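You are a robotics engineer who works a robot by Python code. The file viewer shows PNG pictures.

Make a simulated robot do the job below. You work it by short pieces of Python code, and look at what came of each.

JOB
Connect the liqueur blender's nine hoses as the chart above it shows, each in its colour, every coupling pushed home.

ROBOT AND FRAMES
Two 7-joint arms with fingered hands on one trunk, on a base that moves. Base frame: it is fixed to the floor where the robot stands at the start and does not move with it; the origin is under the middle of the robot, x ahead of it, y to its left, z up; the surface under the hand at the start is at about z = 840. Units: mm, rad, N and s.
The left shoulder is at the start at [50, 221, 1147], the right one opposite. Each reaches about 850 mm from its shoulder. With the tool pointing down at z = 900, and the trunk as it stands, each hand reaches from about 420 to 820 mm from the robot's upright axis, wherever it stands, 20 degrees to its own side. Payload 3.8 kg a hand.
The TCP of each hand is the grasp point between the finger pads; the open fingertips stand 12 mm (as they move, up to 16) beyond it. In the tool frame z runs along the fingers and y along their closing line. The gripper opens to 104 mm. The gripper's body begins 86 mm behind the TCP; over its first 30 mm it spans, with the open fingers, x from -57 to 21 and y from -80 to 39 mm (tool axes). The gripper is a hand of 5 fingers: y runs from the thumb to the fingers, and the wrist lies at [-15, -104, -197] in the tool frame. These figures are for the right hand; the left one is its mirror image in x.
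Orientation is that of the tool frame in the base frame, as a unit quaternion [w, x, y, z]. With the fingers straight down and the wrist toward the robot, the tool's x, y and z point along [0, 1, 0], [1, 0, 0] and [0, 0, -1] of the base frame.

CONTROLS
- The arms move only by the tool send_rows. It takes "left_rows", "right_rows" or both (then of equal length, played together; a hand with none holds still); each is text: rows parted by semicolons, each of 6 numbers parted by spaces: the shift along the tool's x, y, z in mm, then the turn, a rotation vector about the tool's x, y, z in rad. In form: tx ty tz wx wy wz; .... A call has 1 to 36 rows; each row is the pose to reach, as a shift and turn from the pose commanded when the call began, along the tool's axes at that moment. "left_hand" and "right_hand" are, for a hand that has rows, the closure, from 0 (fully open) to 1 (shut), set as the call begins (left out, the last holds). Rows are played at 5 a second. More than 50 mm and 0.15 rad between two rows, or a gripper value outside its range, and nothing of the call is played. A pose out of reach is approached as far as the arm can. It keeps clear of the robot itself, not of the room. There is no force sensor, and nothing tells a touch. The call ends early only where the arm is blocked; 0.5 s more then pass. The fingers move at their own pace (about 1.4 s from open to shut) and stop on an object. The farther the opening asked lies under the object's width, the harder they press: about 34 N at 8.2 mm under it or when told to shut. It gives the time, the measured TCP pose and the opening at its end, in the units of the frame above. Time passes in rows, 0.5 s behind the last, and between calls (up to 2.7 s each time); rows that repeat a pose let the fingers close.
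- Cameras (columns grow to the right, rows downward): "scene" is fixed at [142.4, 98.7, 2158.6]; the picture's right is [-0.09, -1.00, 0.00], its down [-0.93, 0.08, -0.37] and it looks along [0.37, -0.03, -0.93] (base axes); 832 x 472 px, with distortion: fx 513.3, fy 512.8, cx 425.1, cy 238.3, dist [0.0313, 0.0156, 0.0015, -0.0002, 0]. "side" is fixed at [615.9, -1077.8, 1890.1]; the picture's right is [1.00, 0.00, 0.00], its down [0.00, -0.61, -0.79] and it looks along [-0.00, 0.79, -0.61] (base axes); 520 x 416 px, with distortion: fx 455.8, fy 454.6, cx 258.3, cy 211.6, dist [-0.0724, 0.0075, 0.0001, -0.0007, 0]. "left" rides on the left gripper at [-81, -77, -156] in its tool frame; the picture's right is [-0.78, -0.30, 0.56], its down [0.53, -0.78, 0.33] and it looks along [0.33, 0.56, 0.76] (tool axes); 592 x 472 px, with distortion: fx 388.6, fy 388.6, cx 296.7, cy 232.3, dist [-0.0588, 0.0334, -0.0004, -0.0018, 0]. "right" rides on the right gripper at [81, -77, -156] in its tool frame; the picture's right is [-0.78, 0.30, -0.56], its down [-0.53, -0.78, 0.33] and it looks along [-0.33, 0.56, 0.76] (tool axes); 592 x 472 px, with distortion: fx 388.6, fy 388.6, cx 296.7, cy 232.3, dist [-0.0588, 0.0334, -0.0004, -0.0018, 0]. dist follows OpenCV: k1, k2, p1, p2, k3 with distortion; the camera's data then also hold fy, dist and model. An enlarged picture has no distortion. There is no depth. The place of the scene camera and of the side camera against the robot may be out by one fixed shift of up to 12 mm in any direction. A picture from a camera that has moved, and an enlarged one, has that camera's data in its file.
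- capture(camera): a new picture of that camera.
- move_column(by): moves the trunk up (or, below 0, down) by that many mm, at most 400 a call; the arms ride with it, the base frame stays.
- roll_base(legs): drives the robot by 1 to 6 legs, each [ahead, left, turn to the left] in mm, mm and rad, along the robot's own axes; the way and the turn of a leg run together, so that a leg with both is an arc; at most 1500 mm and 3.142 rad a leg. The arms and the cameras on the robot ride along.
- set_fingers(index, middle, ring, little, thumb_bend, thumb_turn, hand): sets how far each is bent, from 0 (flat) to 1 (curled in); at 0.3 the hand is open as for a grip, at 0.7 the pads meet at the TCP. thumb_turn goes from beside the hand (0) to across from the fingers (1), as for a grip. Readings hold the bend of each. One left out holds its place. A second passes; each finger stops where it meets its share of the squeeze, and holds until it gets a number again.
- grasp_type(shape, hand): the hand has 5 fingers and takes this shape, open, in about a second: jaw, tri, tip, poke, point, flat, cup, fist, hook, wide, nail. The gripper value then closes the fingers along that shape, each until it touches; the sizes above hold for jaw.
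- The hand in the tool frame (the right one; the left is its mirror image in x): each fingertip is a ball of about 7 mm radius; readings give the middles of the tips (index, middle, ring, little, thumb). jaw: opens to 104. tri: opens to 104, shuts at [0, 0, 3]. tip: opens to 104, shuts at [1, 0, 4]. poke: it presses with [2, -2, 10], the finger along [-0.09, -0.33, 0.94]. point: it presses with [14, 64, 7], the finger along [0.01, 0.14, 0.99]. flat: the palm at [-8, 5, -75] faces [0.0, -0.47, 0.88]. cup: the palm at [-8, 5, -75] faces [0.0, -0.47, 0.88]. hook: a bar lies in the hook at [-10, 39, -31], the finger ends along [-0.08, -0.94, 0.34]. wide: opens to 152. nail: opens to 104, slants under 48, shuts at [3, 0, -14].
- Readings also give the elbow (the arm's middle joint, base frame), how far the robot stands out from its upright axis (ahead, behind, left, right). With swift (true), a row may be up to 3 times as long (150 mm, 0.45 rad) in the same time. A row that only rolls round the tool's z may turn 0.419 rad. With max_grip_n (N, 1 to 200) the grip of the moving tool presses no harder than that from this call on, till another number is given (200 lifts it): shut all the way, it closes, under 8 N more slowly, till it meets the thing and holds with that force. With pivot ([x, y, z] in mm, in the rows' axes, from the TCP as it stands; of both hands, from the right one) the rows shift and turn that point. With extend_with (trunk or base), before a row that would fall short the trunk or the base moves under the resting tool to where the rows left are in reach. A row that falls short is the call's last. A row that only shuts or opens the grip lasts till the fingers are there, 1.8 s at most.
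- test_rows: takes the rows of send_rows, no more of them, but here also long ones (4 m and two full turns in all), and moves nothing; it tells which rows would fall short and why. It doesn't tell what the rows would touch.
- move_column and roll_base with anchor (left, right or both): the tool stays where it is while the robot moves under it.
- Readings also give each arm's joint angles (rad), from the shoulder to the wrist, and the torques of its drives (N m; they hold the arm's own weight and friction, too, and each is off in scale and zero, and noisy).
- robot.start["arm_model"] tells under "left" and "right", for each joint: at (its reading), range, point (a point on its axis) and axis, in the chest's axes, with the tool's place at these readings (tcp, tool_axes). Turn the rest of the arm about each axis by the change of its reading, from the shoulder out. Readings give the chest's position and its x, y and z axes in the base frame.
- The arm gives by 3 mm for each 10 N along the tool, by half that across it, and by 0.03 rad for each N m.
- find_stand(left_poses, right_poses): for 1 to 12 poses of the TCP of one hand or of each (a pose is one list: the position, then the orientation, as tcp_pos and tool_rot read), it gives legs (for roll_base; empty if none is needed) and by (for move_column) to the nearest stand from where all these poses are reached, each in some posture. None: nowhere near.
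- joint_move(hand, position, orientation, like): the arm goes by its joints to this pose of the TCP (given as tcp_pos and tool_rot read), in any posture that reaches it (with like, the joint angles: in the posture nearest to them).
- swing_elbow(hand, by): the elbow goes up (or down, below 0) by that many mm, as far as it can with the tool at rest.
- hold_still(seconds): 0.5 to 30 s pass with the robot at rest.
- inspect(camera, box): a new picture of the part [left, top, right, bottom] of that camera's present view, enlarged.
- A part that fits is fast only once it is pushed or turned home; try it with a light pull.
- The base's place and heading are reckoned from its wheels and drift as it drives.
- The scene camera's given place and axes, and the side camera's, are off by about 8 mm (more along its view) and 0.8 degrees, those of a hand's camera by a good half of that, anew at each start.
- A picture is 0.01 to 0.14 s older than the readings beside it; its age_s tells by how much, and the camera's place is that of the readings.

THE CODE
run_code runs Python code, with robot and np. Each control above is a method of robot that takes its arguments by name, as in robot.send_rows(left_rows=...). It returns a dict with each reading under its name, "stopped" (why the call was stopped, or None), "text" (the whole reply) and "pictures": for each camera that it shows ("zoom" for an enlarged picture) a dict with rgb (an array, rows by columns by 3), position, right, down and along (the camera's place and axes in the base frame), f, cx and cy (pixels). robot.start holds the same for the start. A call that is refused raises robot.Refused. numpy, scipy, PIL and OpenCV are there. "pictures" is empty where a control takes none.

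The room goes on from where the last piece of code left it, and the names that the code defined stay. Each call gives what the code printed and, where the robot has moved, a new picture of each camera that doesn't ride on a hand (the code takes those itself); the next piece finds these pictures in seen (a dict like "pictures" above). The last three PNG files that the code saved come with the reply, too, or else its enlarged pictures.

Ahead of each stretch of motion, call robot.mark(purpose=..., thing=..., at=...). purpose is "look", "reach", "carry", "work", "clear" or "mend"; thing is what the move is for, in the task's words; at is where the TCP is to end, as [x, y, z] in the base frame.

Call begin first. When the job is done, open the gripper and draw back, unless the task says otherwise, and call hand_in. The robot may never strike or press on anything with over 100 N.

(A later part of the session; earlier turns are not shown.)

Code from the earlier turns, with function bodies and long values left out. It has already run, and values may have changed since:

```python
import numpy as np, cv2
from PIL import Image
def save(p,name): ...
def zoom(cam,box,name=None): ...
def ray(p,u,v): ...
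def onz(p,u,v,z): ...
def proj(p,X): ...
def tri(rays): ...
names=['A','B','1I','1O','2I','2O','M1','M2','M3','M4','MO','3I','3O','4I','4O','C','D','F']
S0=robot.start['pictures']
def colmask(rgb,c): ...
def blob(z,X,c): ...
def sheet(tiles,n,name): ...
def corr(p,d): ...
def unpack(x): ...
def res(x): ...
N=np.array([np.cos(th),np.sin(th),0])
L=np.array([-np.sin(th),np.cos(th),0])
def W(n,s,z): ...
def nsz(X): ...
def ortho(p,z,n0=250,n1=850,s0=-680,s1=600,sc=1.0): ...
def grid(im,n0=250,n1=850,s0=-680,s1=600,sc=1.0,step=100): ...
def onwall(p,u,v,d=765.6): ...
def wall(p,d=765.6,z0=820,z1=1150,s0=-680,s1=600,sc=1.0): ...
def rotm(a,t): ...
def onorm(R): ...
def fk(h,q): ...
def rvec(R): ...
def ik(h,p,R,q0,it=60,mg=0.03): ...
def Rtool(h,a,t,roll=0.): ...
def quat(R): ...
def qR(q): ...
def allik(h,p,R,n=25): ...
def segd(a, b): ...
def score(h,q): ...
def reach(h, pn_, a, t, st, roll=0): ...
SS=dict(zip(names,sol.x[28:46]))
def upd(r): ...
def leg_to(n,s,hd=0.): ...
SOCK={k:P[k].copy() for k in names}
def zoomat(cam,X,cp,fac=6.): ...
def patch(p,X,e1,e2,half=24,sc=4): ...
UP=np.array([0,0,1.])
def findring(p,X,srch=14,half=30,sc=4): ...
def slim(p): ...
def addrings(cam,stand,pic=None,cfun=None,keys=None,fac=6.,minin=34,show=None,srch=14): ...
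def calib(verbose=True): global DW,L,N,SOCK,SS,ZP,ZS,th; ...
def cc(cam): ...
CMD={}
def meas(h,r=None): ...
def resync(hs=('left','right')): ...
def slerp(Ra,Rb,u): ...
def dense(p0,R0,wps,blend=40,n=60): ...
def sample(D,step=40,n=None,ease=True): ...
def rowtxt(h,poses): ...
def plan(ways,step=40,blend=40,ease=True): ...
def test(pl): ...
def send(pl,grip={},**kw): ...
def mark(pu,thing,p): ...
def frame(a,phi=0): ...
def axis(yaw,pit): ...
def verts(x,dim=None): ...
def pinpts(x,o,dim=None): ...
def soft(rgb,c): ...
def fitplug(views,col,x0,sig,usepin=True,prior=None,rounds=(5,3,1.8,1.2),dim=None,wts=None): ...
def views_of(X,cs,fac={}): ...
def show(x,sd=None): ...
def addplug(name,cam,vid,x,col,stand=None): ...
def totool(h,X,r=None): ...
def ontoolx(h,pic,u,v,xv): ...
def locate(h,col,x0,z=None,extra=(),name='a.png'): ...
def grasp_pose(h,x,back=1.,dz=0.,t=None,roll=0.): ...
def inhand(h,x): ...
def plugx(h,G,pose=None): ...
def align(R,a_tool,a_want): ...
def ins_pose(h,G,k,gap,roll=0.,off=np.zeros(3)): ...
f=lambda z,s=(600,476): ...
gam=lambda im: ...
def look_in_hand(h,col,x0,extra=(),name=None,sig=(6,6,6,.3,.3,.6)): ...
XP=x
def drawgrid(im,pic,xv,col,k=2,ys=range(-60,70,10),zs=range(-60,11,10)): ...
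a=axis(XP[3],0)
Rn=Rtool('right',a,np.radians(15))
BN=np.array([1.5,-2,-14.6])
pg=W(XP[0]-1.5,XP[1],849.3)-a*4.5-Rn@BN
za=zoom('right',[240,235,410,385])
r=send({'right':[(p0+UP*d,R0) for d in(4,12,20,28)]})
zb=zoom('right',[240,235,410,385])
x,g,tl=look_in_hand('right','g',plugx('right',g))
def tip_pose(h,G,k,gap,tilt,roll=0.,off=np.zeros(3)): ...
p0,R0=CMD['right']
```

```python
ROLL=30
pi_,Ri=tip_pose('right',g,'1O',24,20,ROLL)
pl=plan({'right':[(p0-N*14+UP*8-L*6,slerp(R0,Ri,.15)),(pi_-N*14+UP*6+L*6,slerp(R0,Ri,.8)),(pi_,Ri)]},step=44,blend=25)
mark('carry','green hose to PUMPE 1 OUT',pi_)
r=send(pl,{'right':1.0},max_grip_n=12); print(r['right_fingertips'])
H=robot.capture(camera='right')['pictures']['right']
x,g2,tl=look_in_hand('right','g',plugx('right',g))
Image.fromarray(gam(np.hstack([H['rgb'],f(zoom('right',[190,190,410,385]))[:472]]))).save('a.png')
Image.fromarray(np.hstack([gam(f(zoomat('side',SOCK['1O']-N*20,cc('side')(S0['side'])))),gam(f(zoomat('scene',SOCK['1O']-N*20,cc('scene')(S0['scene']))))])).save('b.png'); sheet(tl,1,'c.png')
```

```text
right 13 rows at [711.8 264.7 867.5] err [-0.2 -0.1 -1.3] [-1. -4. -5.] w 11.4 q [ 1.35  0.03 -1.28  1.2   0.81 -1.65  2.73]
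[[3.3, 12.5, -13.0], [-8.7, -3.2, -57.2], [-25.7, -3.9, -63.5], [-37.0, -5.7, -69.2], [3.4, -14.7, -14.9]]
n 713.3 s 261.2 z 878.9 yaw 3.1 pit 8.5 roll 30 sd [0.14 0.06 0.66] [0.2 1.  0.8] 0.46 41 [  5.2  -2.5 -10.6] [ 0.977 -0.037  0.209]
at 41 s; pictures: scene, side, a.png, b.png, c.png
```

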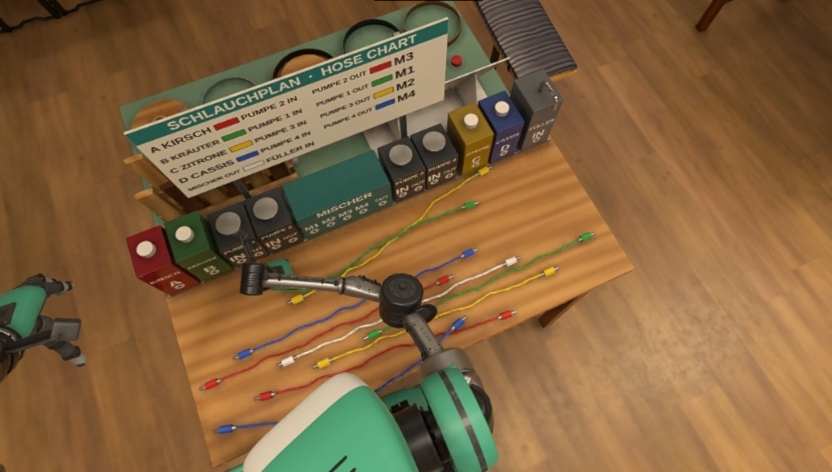

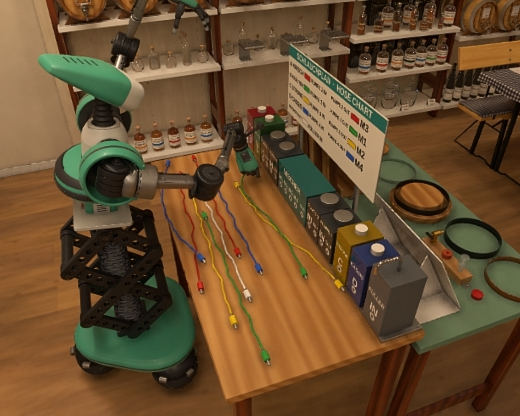

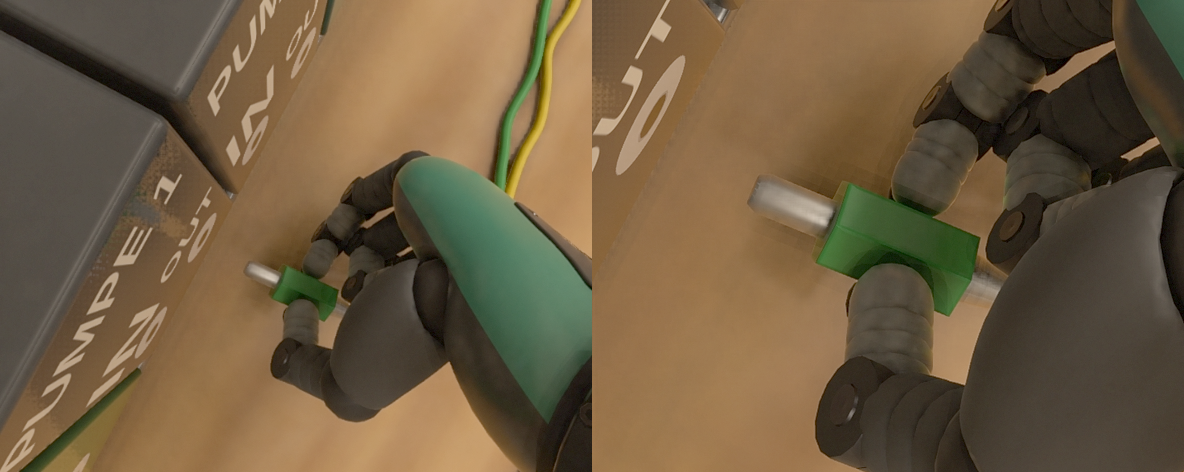

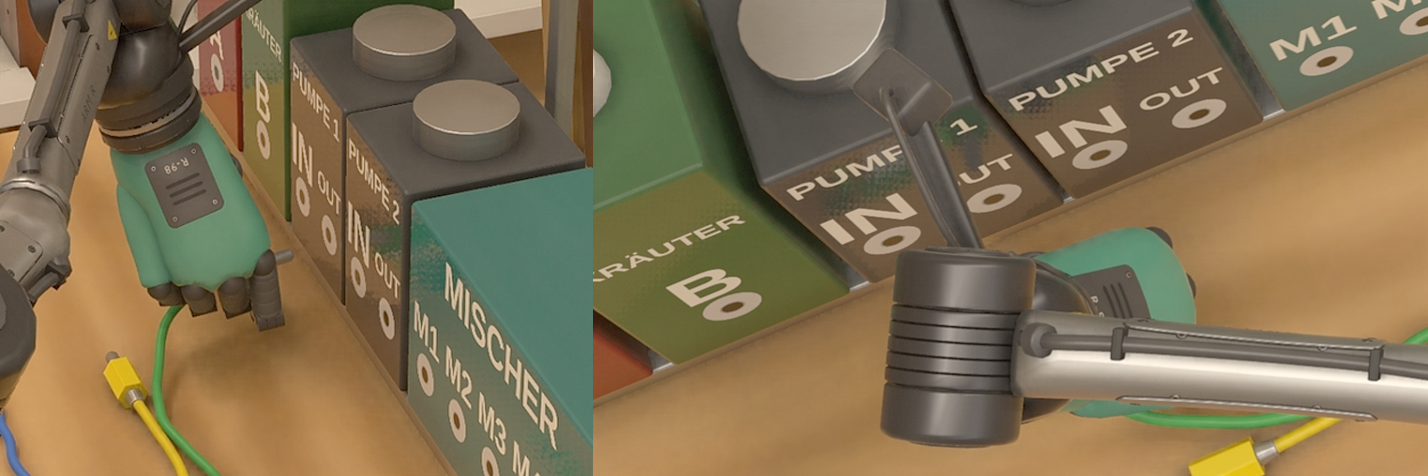

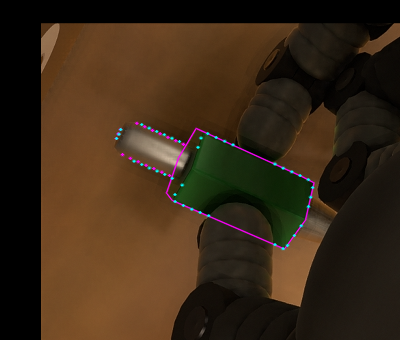

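```python
o=addrings('right',1,cfun=cc('right'),keys=['1I','1O','2I','2O'],fac=4,minin=28); print({k:(np.round(f_['off'],1),f_['inl'],round(f_['r'],2)) for k,f_ in o.items()})
calib()
def relview(cam,k,X,fac=None):
    """picture round the coupling, shifted so that socket k (or its neighbours) is where the map has it"""
    pic=S0[cam] if cam in('scene','side') else robot.capture(camera=cam)['pictures'][cam]
    cp=cc(cam)(pic); fac=fac or (6. if cam in('scene','side') else 3.)
    z=zoomat(cam,X,cp,fac)
    if z is None: return None
    z=cc(cam)(z); ds=[];ws=[]
    for kk in sorted(names,key=lambda n:abs(SS[n]-SS[k]))[:3]:
        if abs(SS[kk]-SS[k])>110: continue
        zr=zoomat(cam,SOCK[kk],cp,max(fac,4))
        if zr is None: continue
        zr=cc(cam)(zr); fr=findring(zr,SOCK[kk],14 if cam in('left','right') else 4)
        if fr and fr['inl']>=30: ds.append((fr['uv']-proj(zr,SOCK[kk])[0])/zr['f']); ws.append(3 if kk==k else 1)
    if ds:
        d=np.average(ds,0,ws)*z['f']; z['cx']+=d[0]; z['cy']+=d[1]
        print(cam,'rings',len(ds),'shift mm',(d/z['f']*np.linalg.norm(X-z['position'])).round(2))
    else: print(cam,'no ring')
    return z
def tipoff(x,k):
    t=nsz(W(*x[:3])+axis(x[3],x[4])*30)-nsz(SOCK[k]); return t
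x0=plugx('right',g2); X=W(*x0[:3])+N*15
vr=relview('right','1O',X); vsd=relview('side','1O',X)
x1,sd,tl,rms,nm=fitplug([vr],'g',x0,(6,6,6,.3,.3,.6)); print(show(x1,sd),rms,tipoff(x1,'1O').round(1))
x2,sd,tl,rms,nm=fitplug([vr,vsd],'g',x1,(6,6,6,.3,.3,.6),rounds=(3,3,1.8,1.2)); print(show(x2,sd),rms,tipoff(x2,'1O').round(1)); sheet([gam(t) for t in tl],2,'a.png')
def raw(v,X,k=8,wh=(500,400),marks=()):
    cen=proj(v,X)[0]; sc=np.linalg.norm(np.diff(proj(v,[X,X+v['right']]),axis=0)); k=k/sc
    t=gam(cv2.warpAffine(v['rgb'],np.array([[k,0,wh[0]/2-cen[0]*k],[0,k,wh[1]/2-cen[1]*k]]),wh,flags=cv2.INTER_CUBIC))
    for m,col in marks:
        q=(proj(v,m)[0]-cen)*k+np.array(wh)/2; cv2.drawMarker(t,(int(round(q[0])),int(round(q[1]))),col,cv2.MARKER_CROSS,9,1)
    return t
tp=lambda x:W(*x[:3])+axis(x[3],x[4])*30
sheet([raw(v,tp(x1),marks=[(tp(x1),(255,0,255)),(tp(x2),(0,255,255)),(SOCK['1O'],(0,255,0))]) for v in(vr,vsd)],2,'b.png')
```

```text
{'1I': (array([ 0.4, -2.1]), 48, np.float64(12.43)), '1O': (array([-0.3, -1.8]), 48, np.float64(12.39)), '2I': (array([-0.9, -1. ]), 48, np.float64(12.34)), '2O': (array([-1.2, -0.7]), 48, np.float64(12.32))}
rms 0.32 wall [  0.349 765.165 890.33  853.651] sd [0.002 1.03  1.859 1.924] s 10.7 1.8
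scene [ -6.8 -10.9  -6.2] [-12.5  -2.9  -4.7]
side [3.4 2.2 4.4] [ -4.5 -10.1   4. ]
left [ 0.9 -2.7  4.1] [-1.4 -3.2 -0.4]
right [-1.2  0.9 -2.4] [-4.6 -1.9  5.3]
{0: array([ 1.877,  1.338, -0.001])} last views [array([ 0.1, -0.2, -0.8,  0.5, -0.5, -0.2]), array([ 0. ,  0. ,  0.3, -0.3,  0.2,  0.8]), array([-0.3,  0.1,  0.4, -0.6, -0.4,  1. ])]
right rings 3 shift mm [ 0.26 -0.23]
side rings 3 shift mm [0.05 0.06]
n 713.3 s 261.2 z 877.8 yaw 9.6 pit -2.5 roll 31 sd [0.12 0.08 0.86] [0.2 0.9 0.9] 0.6318555307576739 [-22.3   6.1 -13.8]
n 713.3 s 261.2 z 877.9 yaw 9.5 pit -2.7 roll 31 sd [0.12 0.08 0.87] [0.2 0.9 0.9] 0.6425464990516272 [-22.3   6.1 -13.8]
at 51 s; pictures: a.png, b.png
```

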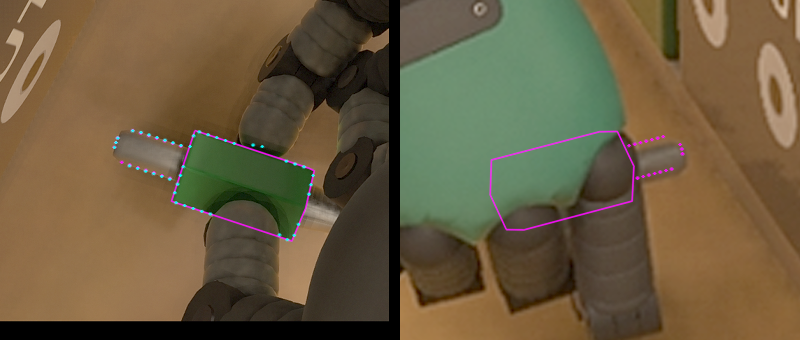

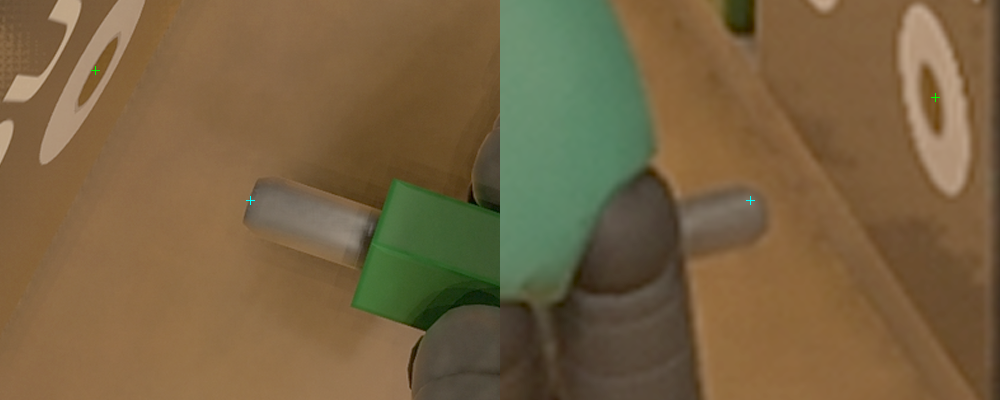

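```python
x=x2
for i in range(2):
    rr=robot.inspect(camera='right',box=[220,215,400,360]); z=cc('right')(rr['pictures']['zoom'])
    x,sd,tl,rms,nm=fitplug([z],'g',x,(6,6,6,.3,.3,.6)); gg=inhand('right',x); print(show(x),round(rms,2),gg['c'].round(1),gg['a'].round(3),tipoff(x,'1O').round(1))
    if i==0: r=upd(robot.hold_still(seconds=1.0)); print(r['clock'],r['right_width'],r['right_fingertips'])
Image.fromarray(gam(z['rgb'])).save('a.png')
```

```text
n 713.5 s 262.1 z 878.3 yaw 11.4 pit -3.8 roll 31 0.64 [ 5.1 -3.2 -9.5] [ 0.891 -0.055  0.451] [-22.3   8.  -14. ]
54.8 10.8 [[2.3, 12.1, -12.2], [-7.4, -1.8, -57.6], [-24.7, -4.9, -64.2], [-37.4, -6.1, -69.5], [3.4, -14.7, -14.9]]
n 713.5 s 261.9 z 878.2 yaw 11.6 pit -3.5 roll 31 0.64 [ 5.  -2.5 -9.5] [ 0.893 -0.058  0.446] [-22.3   7.9 -13.9]
at 55 s; pictures: scene, side, a.png
```

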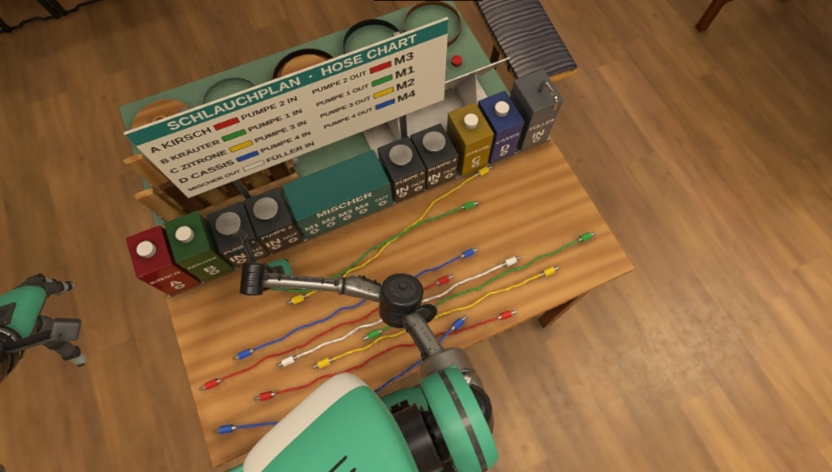

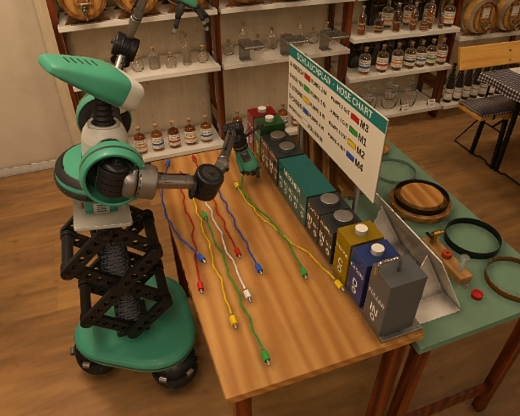

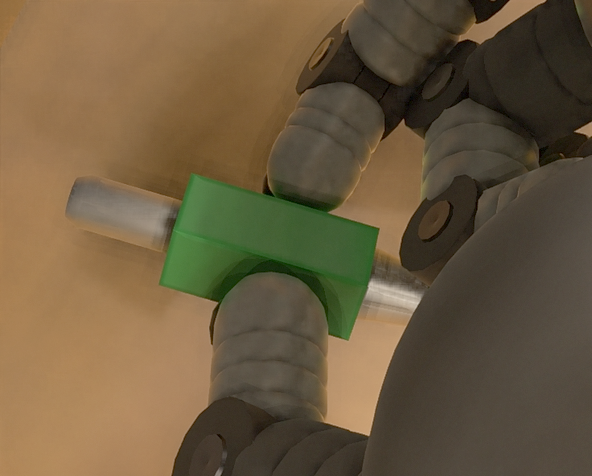

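```python
def aim(h,x,k,gap,pit=0.,yaw=0.,off=np.zeros(3)):
    """new commanded pose that takes the measured coupling x to 'gap' before socket k (increment on the last command)"""
    p,R=CMD[h]; a=axis(x[3],x[4]); dR=align(np.eye(3),a,axis(np.radians(yaw),np.radians(pit)))
    t=W(*x[:3])+a*30; pm=meas(h)[0]; want=SOCK[k]+off-N*gap
    return p+(want+dR@(pm-t)-pm),dR@R
pa,Ra=aim('right',x,'1O',8,pit=1)
pl=plan({'right':[(pa,Ra)]},step=30)
print(test({'right':pl['right']+[(pa+N*30,Ra)]})[:200])
mark('carry','green hose to PUMPE 1 OUT',pa)
r=send(pl)
def sense(h,col,k,g,others=('side',),name='a.png'):
    x0=plugx(h,g); X=W(*x0[:3])+N*15
    vs=[v for v in [relview(c,k,X) for c in(h,*others)] if v is not None]
    x,sd,tl,rms,nm=fitplug(vs[:1],col,x0,(6,6,6,.3,.3,.6)); gg=inhand(h,x)
    print(show(x,sd),round(rms,2),nm,'tip',tipoff(x,k).round(1),gg['c'].round(1),gg['a'].round(3))
    mk=[(tp(x),(255,0,255)),(SOCK[k],(0,255,0)),(SOCK[k]+N*tipoff(x,k)[0],(0,255,255))]
    sheet([cv2.resize(gam(tl[0]),(470,400))]+[raw(v,tp(x),wh=(470,400),marks=mk) for v in vs],len(vs)+1,name)
    return x,gg,vs
x,g,vs=sense('right','g','1O',gg)
```

```text
every row is in reach
right fingertips at the last pose, as now bent (base frame): [[624.0, 489.0, 886.0], [598.0, 475.0, 924.0], [579.0, 474.0, 924.0], [566.0, 471.0, 925.0], [617.0, 511.0, 901.0]]
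right 4 rows at [727.2 263.5 880.3] err [0.  0.5 0. ] [-0. -2.  0.] w 9.5 q [ 1.36 -0.02 -1.28  1.15  0.73 -1.68  2.92]
right rings 3 shift mm [0.12 0.06]
side rings 3 shift mm [0.04 0.08]
n 727.4 s 260.8 z 887.1 yaw 4.9 pit 0.5 roll 31 sd [0.11 0.08 0.65] [0.2 1.2 0.9] 0.4 39 tip [-7.9  3.4 -2.9] [ 3.4 -1.1 -6.4] [ 0.864 -0.127  0.487]
at 57 s; pictures: scene, side, a.png
```

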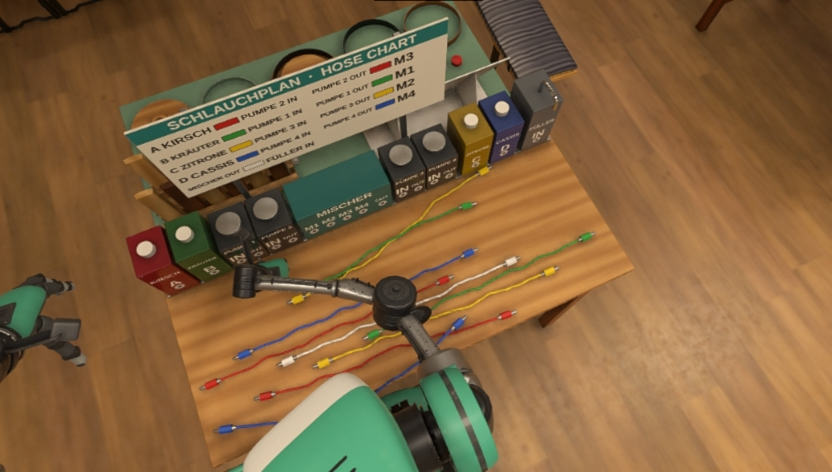

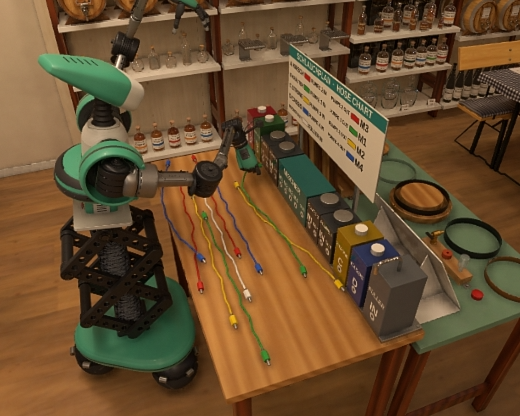

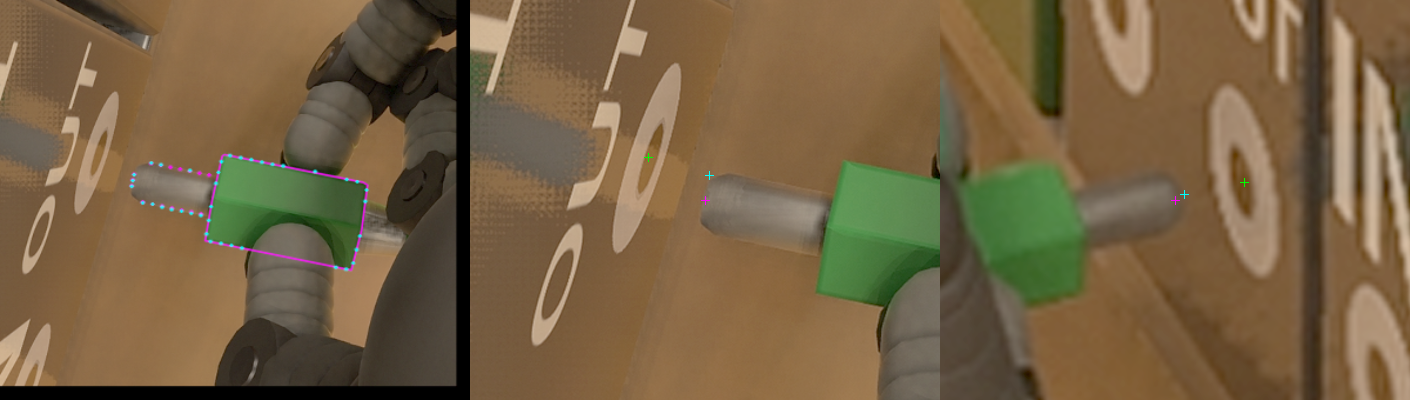

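```python
def quick(h,col,k,g,x0=None):
    x0=plugx(h,g) if x0 is None else x0
    rr=robot.inspect(camera=h,box=[175,190,395,366] if h=='right' else [197,190,417,366]); z=cc(h)(rr['pictures']['zoom'])
    fr=findring(z,SOCK[k],12); sh=None
    if fr and fr['inl']>=28:
        d=fr['uv']-proj(z,SOCK[k])[0]; z['cx']+=d[0]; z['cy']+=d[1]; sh=(d/z['f']*180).round(1)
    x,sd,tl,rms,nm=fitplug([z],col,x0,(6,6,6,.3,.3,.6)); gg=inhand(h,x)
    print(' ',show(x),round(rms,2),nm,'tip',tipoff(x,k).round(1),gg['c'].round(1),gg['a'].round(2),'ring',sh)
    return x,gg,cv2.resize(gam(tl[0]),(470,400))
T=[]
x,g,t=quick('right','g','1O',g); T.append(t)
pa,Ra=aim('right',x,'1O',3,pit=0,yaw=np.degrees(x[3])*.4)
mark('work','green hose into PUMPE 1 OUT',pa+N*22)
r=send({'right':[(pa-N*2,Ra),(pa,Ra)]})
x,g,t=quick('right','g','1O',g); T.append(t)
e=tipoff(x,'1O')
if abs(e[1])<2.5 and abs(e[2])<3:
    pb=CMD['right'][0]-L*e[1]-UP*e[2]*.7
    r=send({'right':[(pb+N*d,Ra) for d in(0,4,9,14,-e[0]+16+2)]}); print(r['right_fingertips'],r['right_joint torques'])
    x,g,t=quick('right','g','1O',g); T.append(t)
sheet(T,len(T),'a.png')
Image.fromarray(np.hstack([gam(f(zoom('right',[190,190,410,385]))),gam(f(zoomat('side',SOCK['1O']-N*20,cc('side')(S0['side']))))])).save('b.png')
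```

```text
n 727.3 s 260.8 z 887.1 yaw 5.0 pit 0.3 roll 30 0.5 41 tip [-8.   3.4 -3.1] [ 3.4 -1.1 -6.4] [ 0.86 -0.13  0.49] ring [0.1 0. ]
right 2 rows at [732.7 261.1 883.3] err [ 0.6 -0.1 -0.2] [1. 2. 2.] w 9.8 q [ 1.42 -0.04 -1.33  1.1   0.81 -1.67  2.97]
  n 732.7 s 259.2 z 892.5 yaw 1.9 pit 2.5 roll 35 0.62 42 tip [-2.6  0.2  3.5] [ 3.9 -3.  -8. ] [ 0.88 -0.15  0.45] ring [-0.1 -1.2]
at 57 s; pictures: scene, side, a.png, b.png
```

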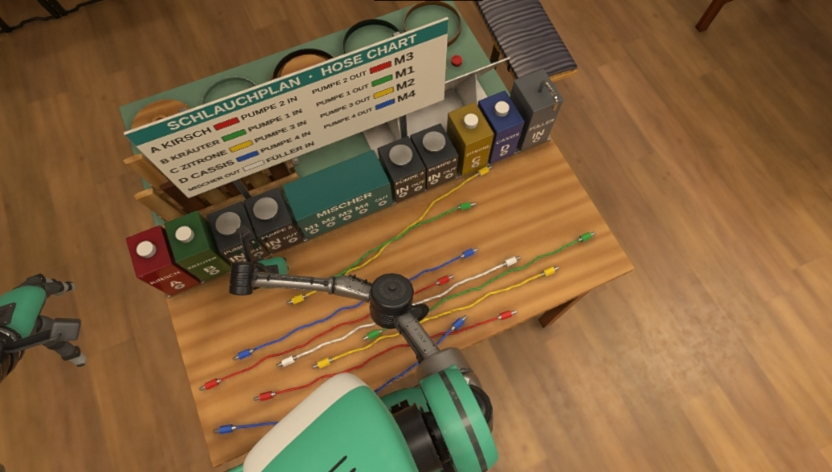

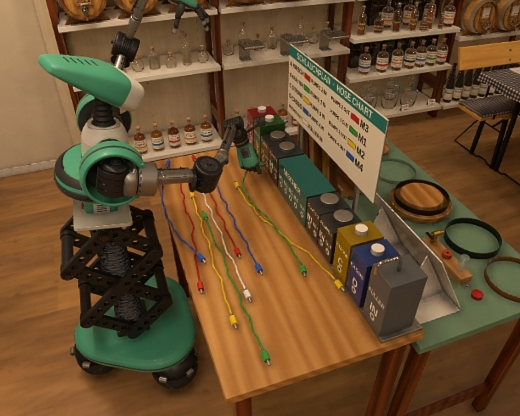

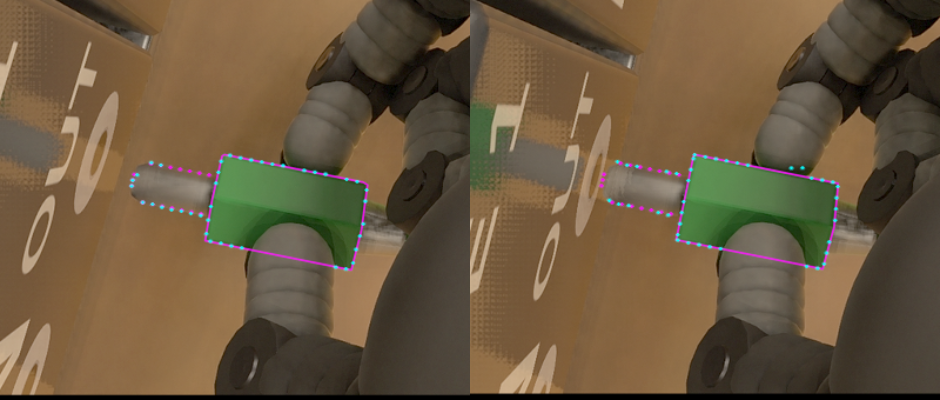

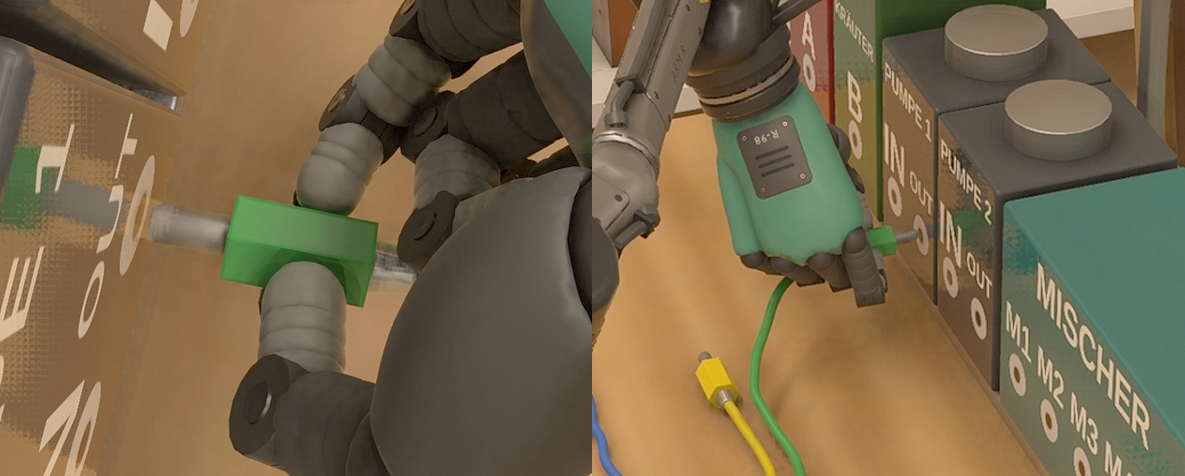

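```python
def sense(h,col,k,g,others=('side',),name='a.png',x0=None,sig=(6,6,6,.3,.3,.6)):
    x0=plugx(h,g) if x0 is None else x0; X=W(*x0[:3])+N*15
    vs=[v for v in [relview(c,k,X) for c in(h,*others)] if v is not None]
    x1=fitplug(vs[:1],col,x0,sig)[0]
    x,sd,tl,rms,nm=fitplug(vs,col,x1,sig,rounds=(3,3,1.8,1.2)); gg=inhand(h,x)
    print('one view tip',tipoff(x1,k).round(1)); print(show(x,sd),round(rms,2),nm,'tip',tipoff(x,k).round(1),gg['c'].round(1),gg['a'].round(3))
    mk=[(tp(x),(255,0,255)),(SOCK[k],(0,255,0)),(SOCK[k]+N*tipoff(x,k)[0],(0,255,255))]
    sheet([gam(t) for t in tl]+[raw(v,tp(x),wh=(400,340),marks=mk) for v in vs],2*len(vs) if len(vs)<3 else 3,name)
    return x,gg,vs
x,g,vs=sense('right','g','1O',g)
```

```text
right rings 3 shift mm [-0.03 -1.18]
side rings 3 shift mm [0.04 0.12]
one view tip [-2.1 -0.2  7.8]
n 732.6 s 259.4 z 891.2 yaw 1.9 pit 3.2 roll 36 sd [0.06 0.15 0.35] [0.3 0.7 1.9] 0.7 56 tip [-2.6  0.4  2.5] [ 3.4 -2.5 -6.9] [ 0.884 -0.153  0.442]
at 57 s; pictures: a.png
```

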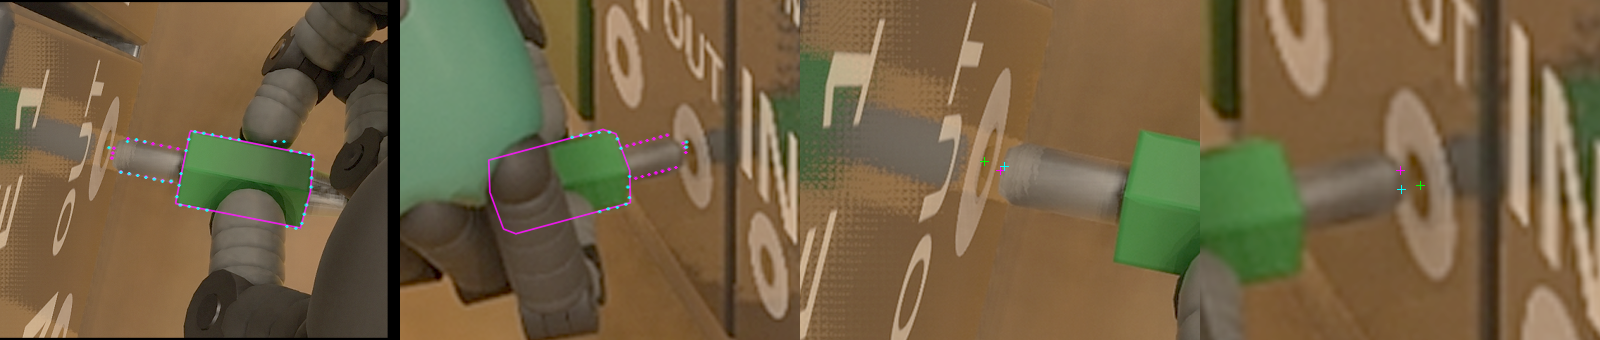

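```python
pb,Ra=CMD['right']; pb=pb-L*.6-UP*1.4
r=send({'right':[(pb+N*d,Ra) for d in(0.5,5,10,15,20.5)]}); print(r['right_fingertips'],r['right_joint torques'])
Image.fromarray(np.hstack([gam(f(zoom('right',[190,190,410,385]))),gam(f(zoomat('side',SOCK['1O']-N*20,cc('side')(S0['side']))))])).save('b.png')
x,g,vs=sense('right','g','1O',g)
```

```text
right 5 rows at [750.4 261.9 882.1] err [-2.2  1.3  0. ] [-0.  4.  2.] w 9.2 q [ 1.5  -0.07 -1.44  0.97  0.93 -1.57  2.95]
[[2.9, 12.1, -11.5], [-8.4, -2.1, -59.3], [-25.0, -4.6, -65.2], [-37.2, -6.3, -71.1], [1.2, -13.8, -15.4]] [16.92, -0.39, 6.36, 0.25, -1.4, 0.45, 0.15]
right rings 1 shift mm [ 1.21 -1.72]
side rings 1 shift mm [0.06 0.11]
one view tip [11.  -0.7  8.4]
n 745.7 s 259.6 z 890.1 yaw 0.7 pit 2.3 roll 35 sd [0.15 0.16 0.37] [0.4 1.4 2.3] 0.91 57 tip [10.5 -0.   1. ] [-0.5 -1.6 -9.4] [ 0.887 -0.129  0.444]
at 59 s; pictures: scene, side, b.png, a.png
```

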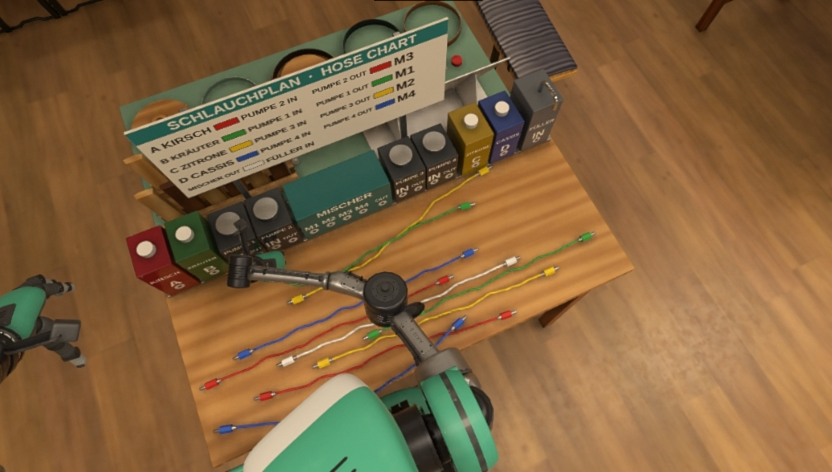

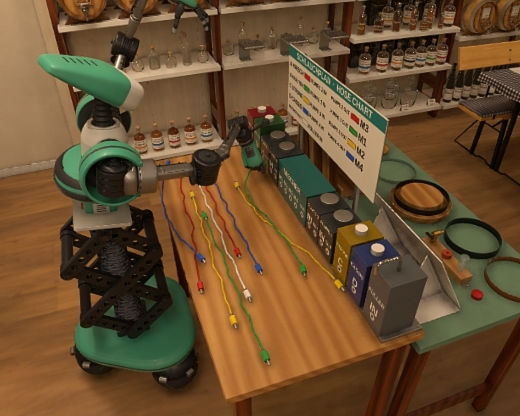

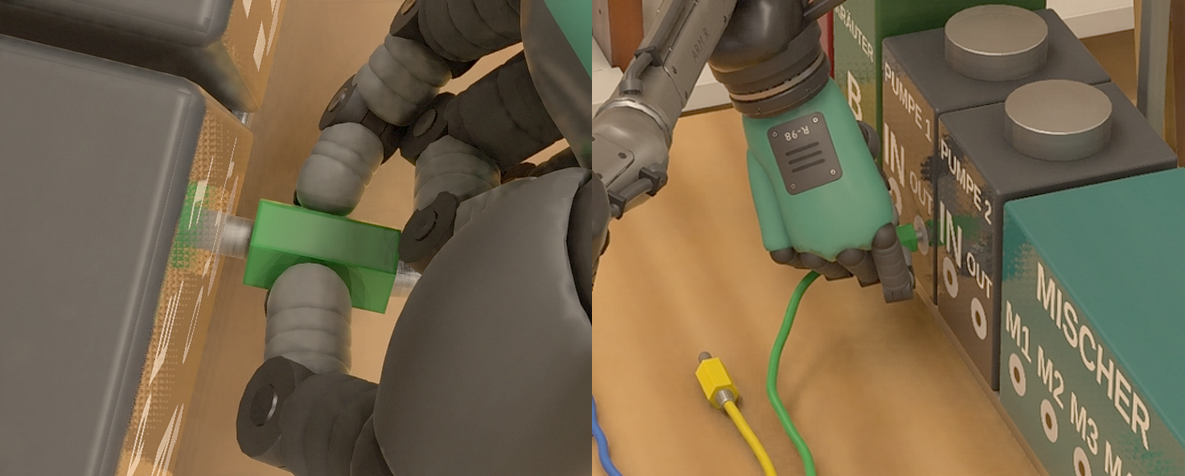

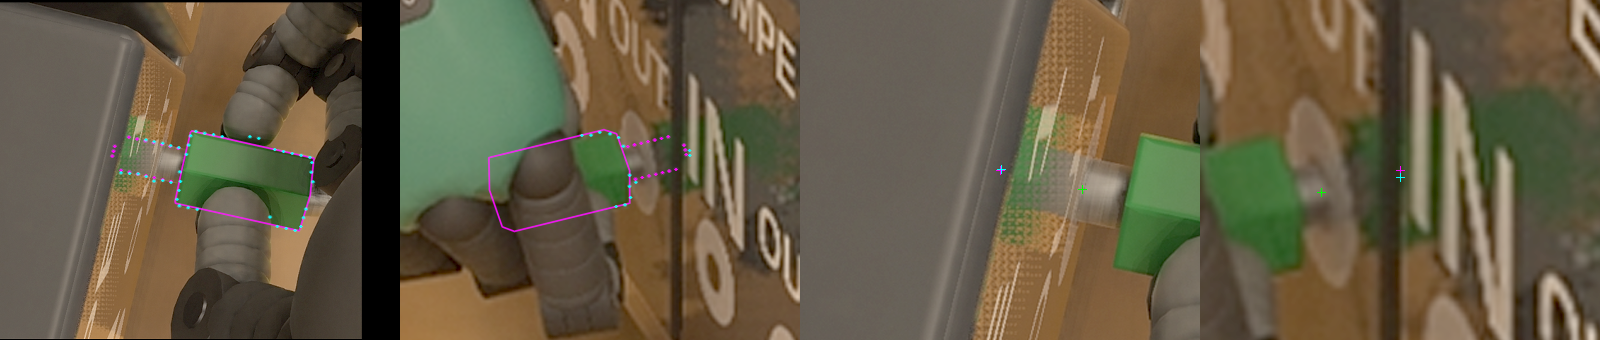

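```python
pb,Ra=CMD['right']
r=send({'right':[(pb+N*d,Ra) for d in(0,0,3,7)]},{'right':1.0},max_grip_n=30); print(r['right_fingertips'],r['right_joint torques'])
Image.fromarray(np.hstack([gam(f(zoom('right',[190,190,410,385]))),gam(f(zoomat('side',SOCK['1O']-N*20,cc('side')(S0['side']))))])).save('b.png')
x,g,vs=sense('right','g','1O',g)
```

```text
right 4 rows at [755.9 263.2 882.7] err [-3.7  2.6  0.6] [2. 5. 5.] w 8.2 q [ 1.5  -0.09 -1.43  0.93  0.93 -1.56  2.93]
[[2.9, 12.1, -11.5], [-8.4, -2.1, -59.3], [-25.0, -4.6, -65.2], [-37.2, -6.3, -71.1], [1.2, -13.8, -15.4]] [17.86, 1.47, 6.25, -0.06, -1.97, 0.68, 0.2]
right no ring
side rings 1 shift mm [0.06 0.01]
one view tip [15.2 -0.4  0. ]
n 750.5 s 259.7 z 888.6 yaw -0.0 pit 4.3 roll 41 sd [0.09 0.09 0.6 ] [0.4 1.  1.1] 0.83 36 tip [15.2 -0.4  0.5] [-1.6  0.6 -8.6] [ 0.903 -0.133  0.409]
at 60 s; pictures: scene, side, b.png, a.png
```

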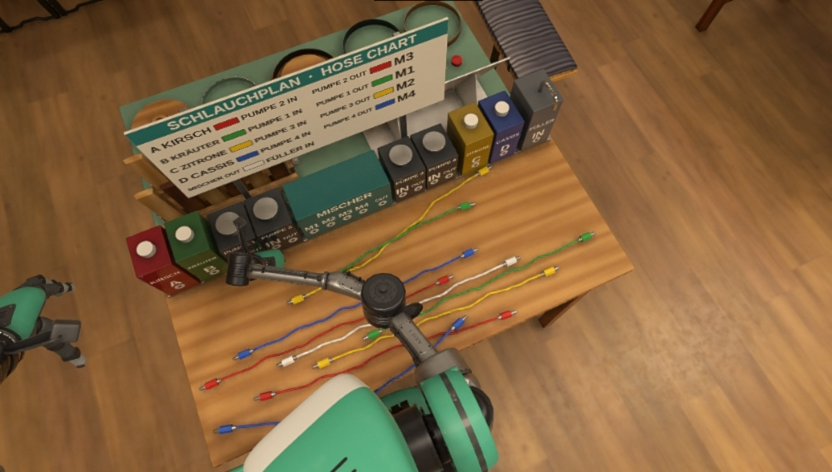

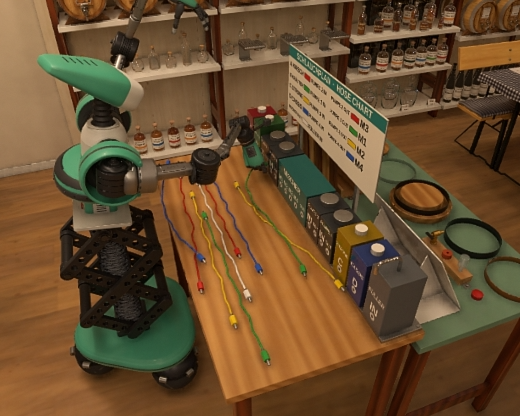

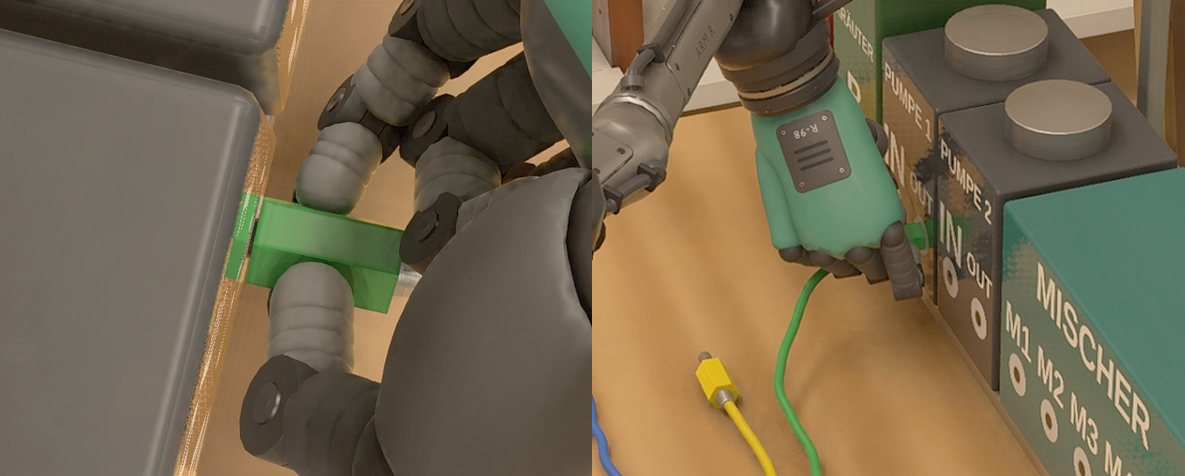

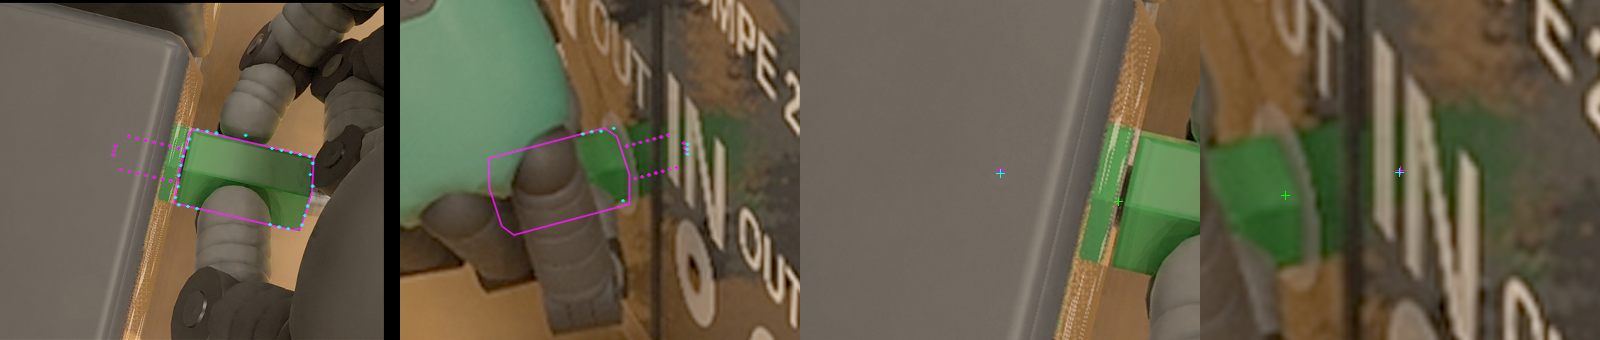

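```python
za=zoom('right',[250,240,350,320])
pb,Ra=CMD['right']
r=send({'right':[(pb+N*2.5,Ra)]}); print(r['right_fingertips'],r['right_joint torques'])
zb=zoom('right',[250,240,350,320])
Image.fromarray(np.hstack([gam(f(za)),gam(f(zb))])).save('b.png')
x,g,t=quick('right','g','1O',g)
```

```text
right 1 rows at [756.5 263.4 882.9] err [-5.6  2.8  0.8] [-0.  4.  2.] w 8.2 q [ 1.5  -0.1  -1.43  0.92  0.93 -1.56  2.92]
[[2.9, 12.1, -11.5], [-8.4, -2.1, -59.3], [-25.0, -4.6, -65.2], [-37.2, -6.3, -71.1], [1.2, -13.8, -15.4]] [19.43, 2.24, 6.43, -0.85, -2.87, 1.4, 0.37]
  n 753.0 s 260.4 z 894.8 yaw -1.4 pit 14.3 roll 38 0.77 25 tip [16.9 -0.3 11.8] [  2.2  -3.1 -12.2] [ 0.95 -0.2   0.25] ring None
at 60 s; pictures: scene, side, b.png
```

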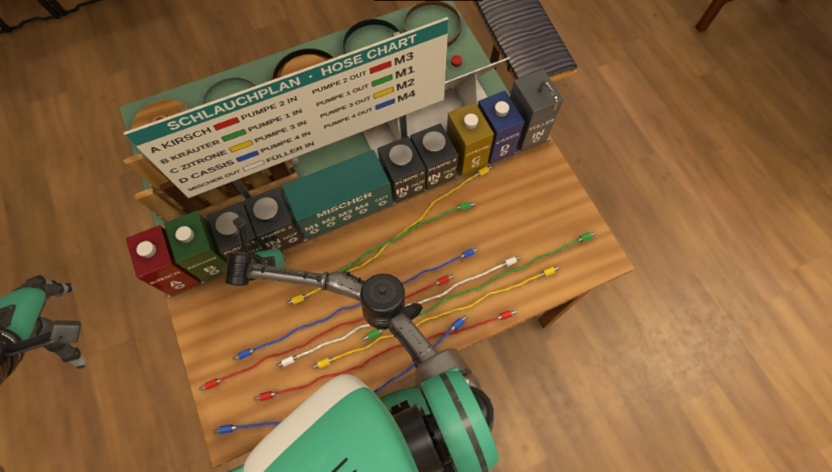

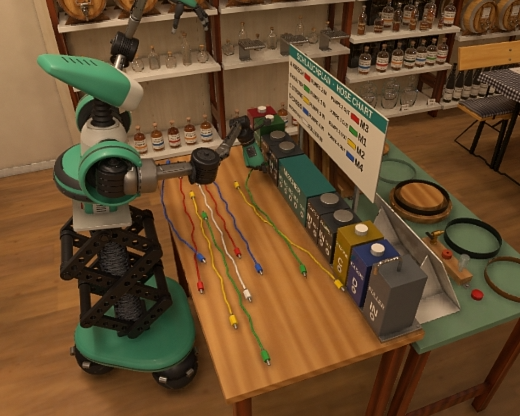

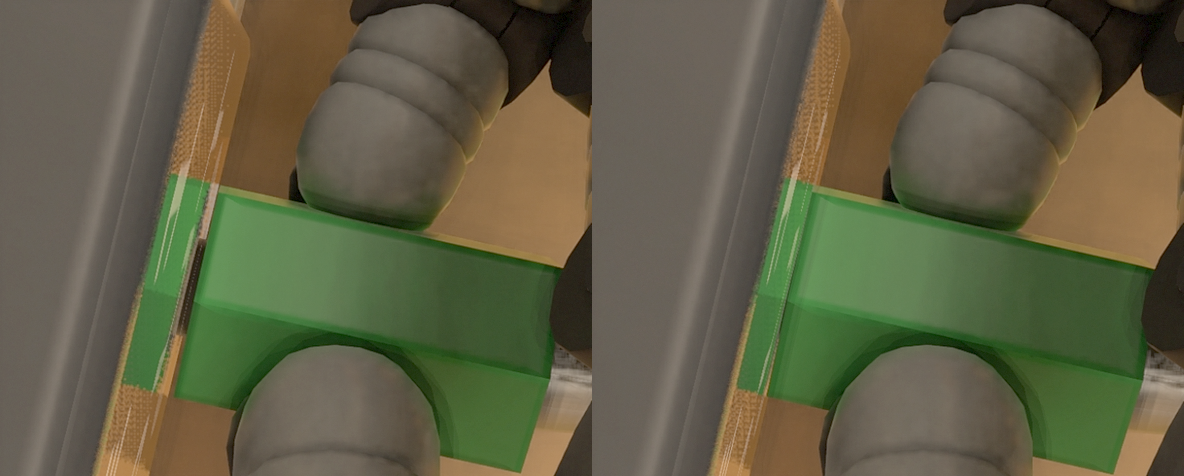

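```python
pb,Ra=CMD['right']; pm=meas('right')[0]
mark('work','green hose in PUMPE 1 OUT, light pull',pm-N*3)
r=send({'right':[(pb-N*5+L*1,Ra),(pb-N*10+L*1,Ra)]},{'right':1.0},max_grip_n=8); print(r['right_fingertips'],r['right_joint torques'])
zb=zoom('right',[250,240,350,320])
Image.fromarray(np.hstack([gam(f(zb)),gam(f(zoomat('side',SOCK['1O']-N*20,cc('side')(S0['side']))))])).save('b.png')
```

```text
right 2 rows at [755.7 262.2 881.3] err [ 3.5  0.6 -0.8] [3. 1. 4.] w 7.8 q [ 1.5  -0.08 -1.43  0.96  0.92 -1.57  2.94]
[[2.9, 12.1, -11.5], [-8.4, -2.1, -59.3], [-25.0, -4.6, -65.2], [-37.2, -6.3, -71.1], [2.2, -13.7, -15.2]] [14.41, -2.37, 5.05, 2.04, -0.02, -0.52, 0.03]
at 61 s; pictures: scene, side, b.png
```

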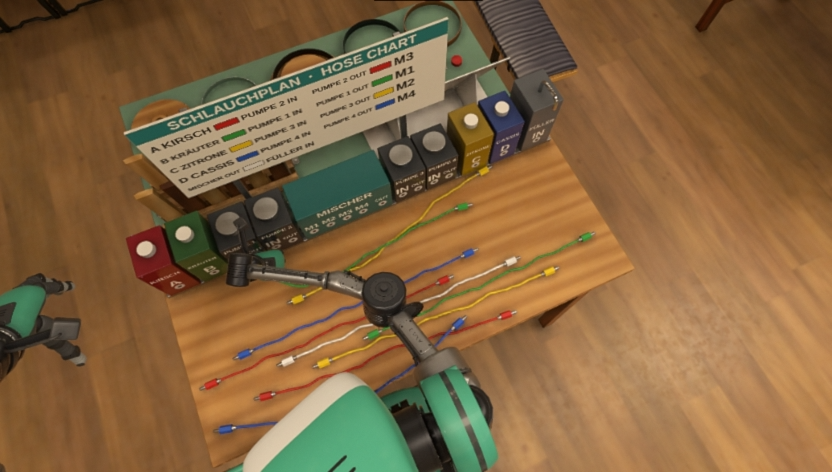

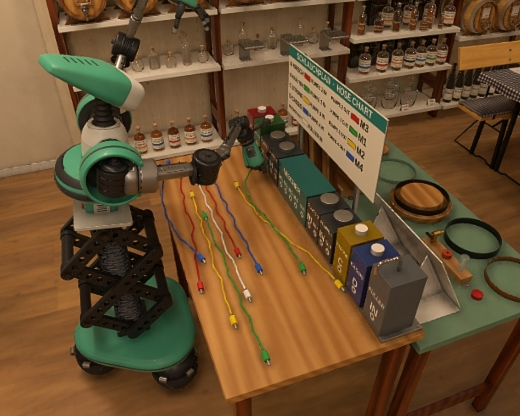

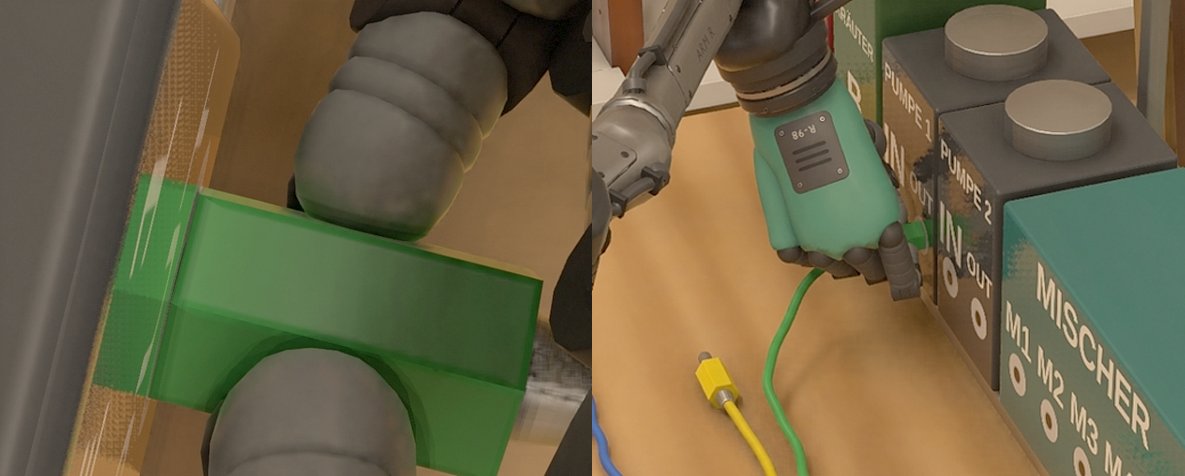

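```python
pb,Ra=CMD['right']; pm=meas('right')[0]; p1=pb+N*2
park=W(640,150,1010); Rp=Rtool('right',axis(np.radians(45),0),np.radians(20))
mark('clear','green hose in PUMPE 1 OUT',park)
pl=plan({'right':[(p1-Ra[:,2]*32-N*4,Ra),(park,Rp)]},step=45,blend=25)
pl={'right':[(p1,Ra)]*3+pl['right']}
r=send(pl,{'right':0.70},max_grip_n=5)
def maps(n0=300,n1=800,s0=-660,s1=560,sc=1.2):
    zs=cc('side')(zoom('side',[140,140,400,400])); zc=cc('scene')(zoom('scene',[170,140,640,450]))
    Image.fromarray(grid(ortho(zs,845,n0,n1,s0,s1,sc),n0,n1,s0,s1,sc,50)).save('a.png'); Image.fromarray(grid(ortho(zc,845,n0,n1,s0,s1,sc),n0,n1,s0,s1,sc,50)).save('b.png')
maps()
save(robot.capture(camera='right')['pictures']['right'],'c.png')
```

```text
right 13 rows at [ 640.   150.2 1010.2] err [-0.   0.2  0.2] [-3.  0. -0.] w 31.2 q [ 1.82  0.51 -1.54  1.97  0.97 -1.77  2.28]
at 65 s; pictures: scene, side, a.png, b.png, c.png
```

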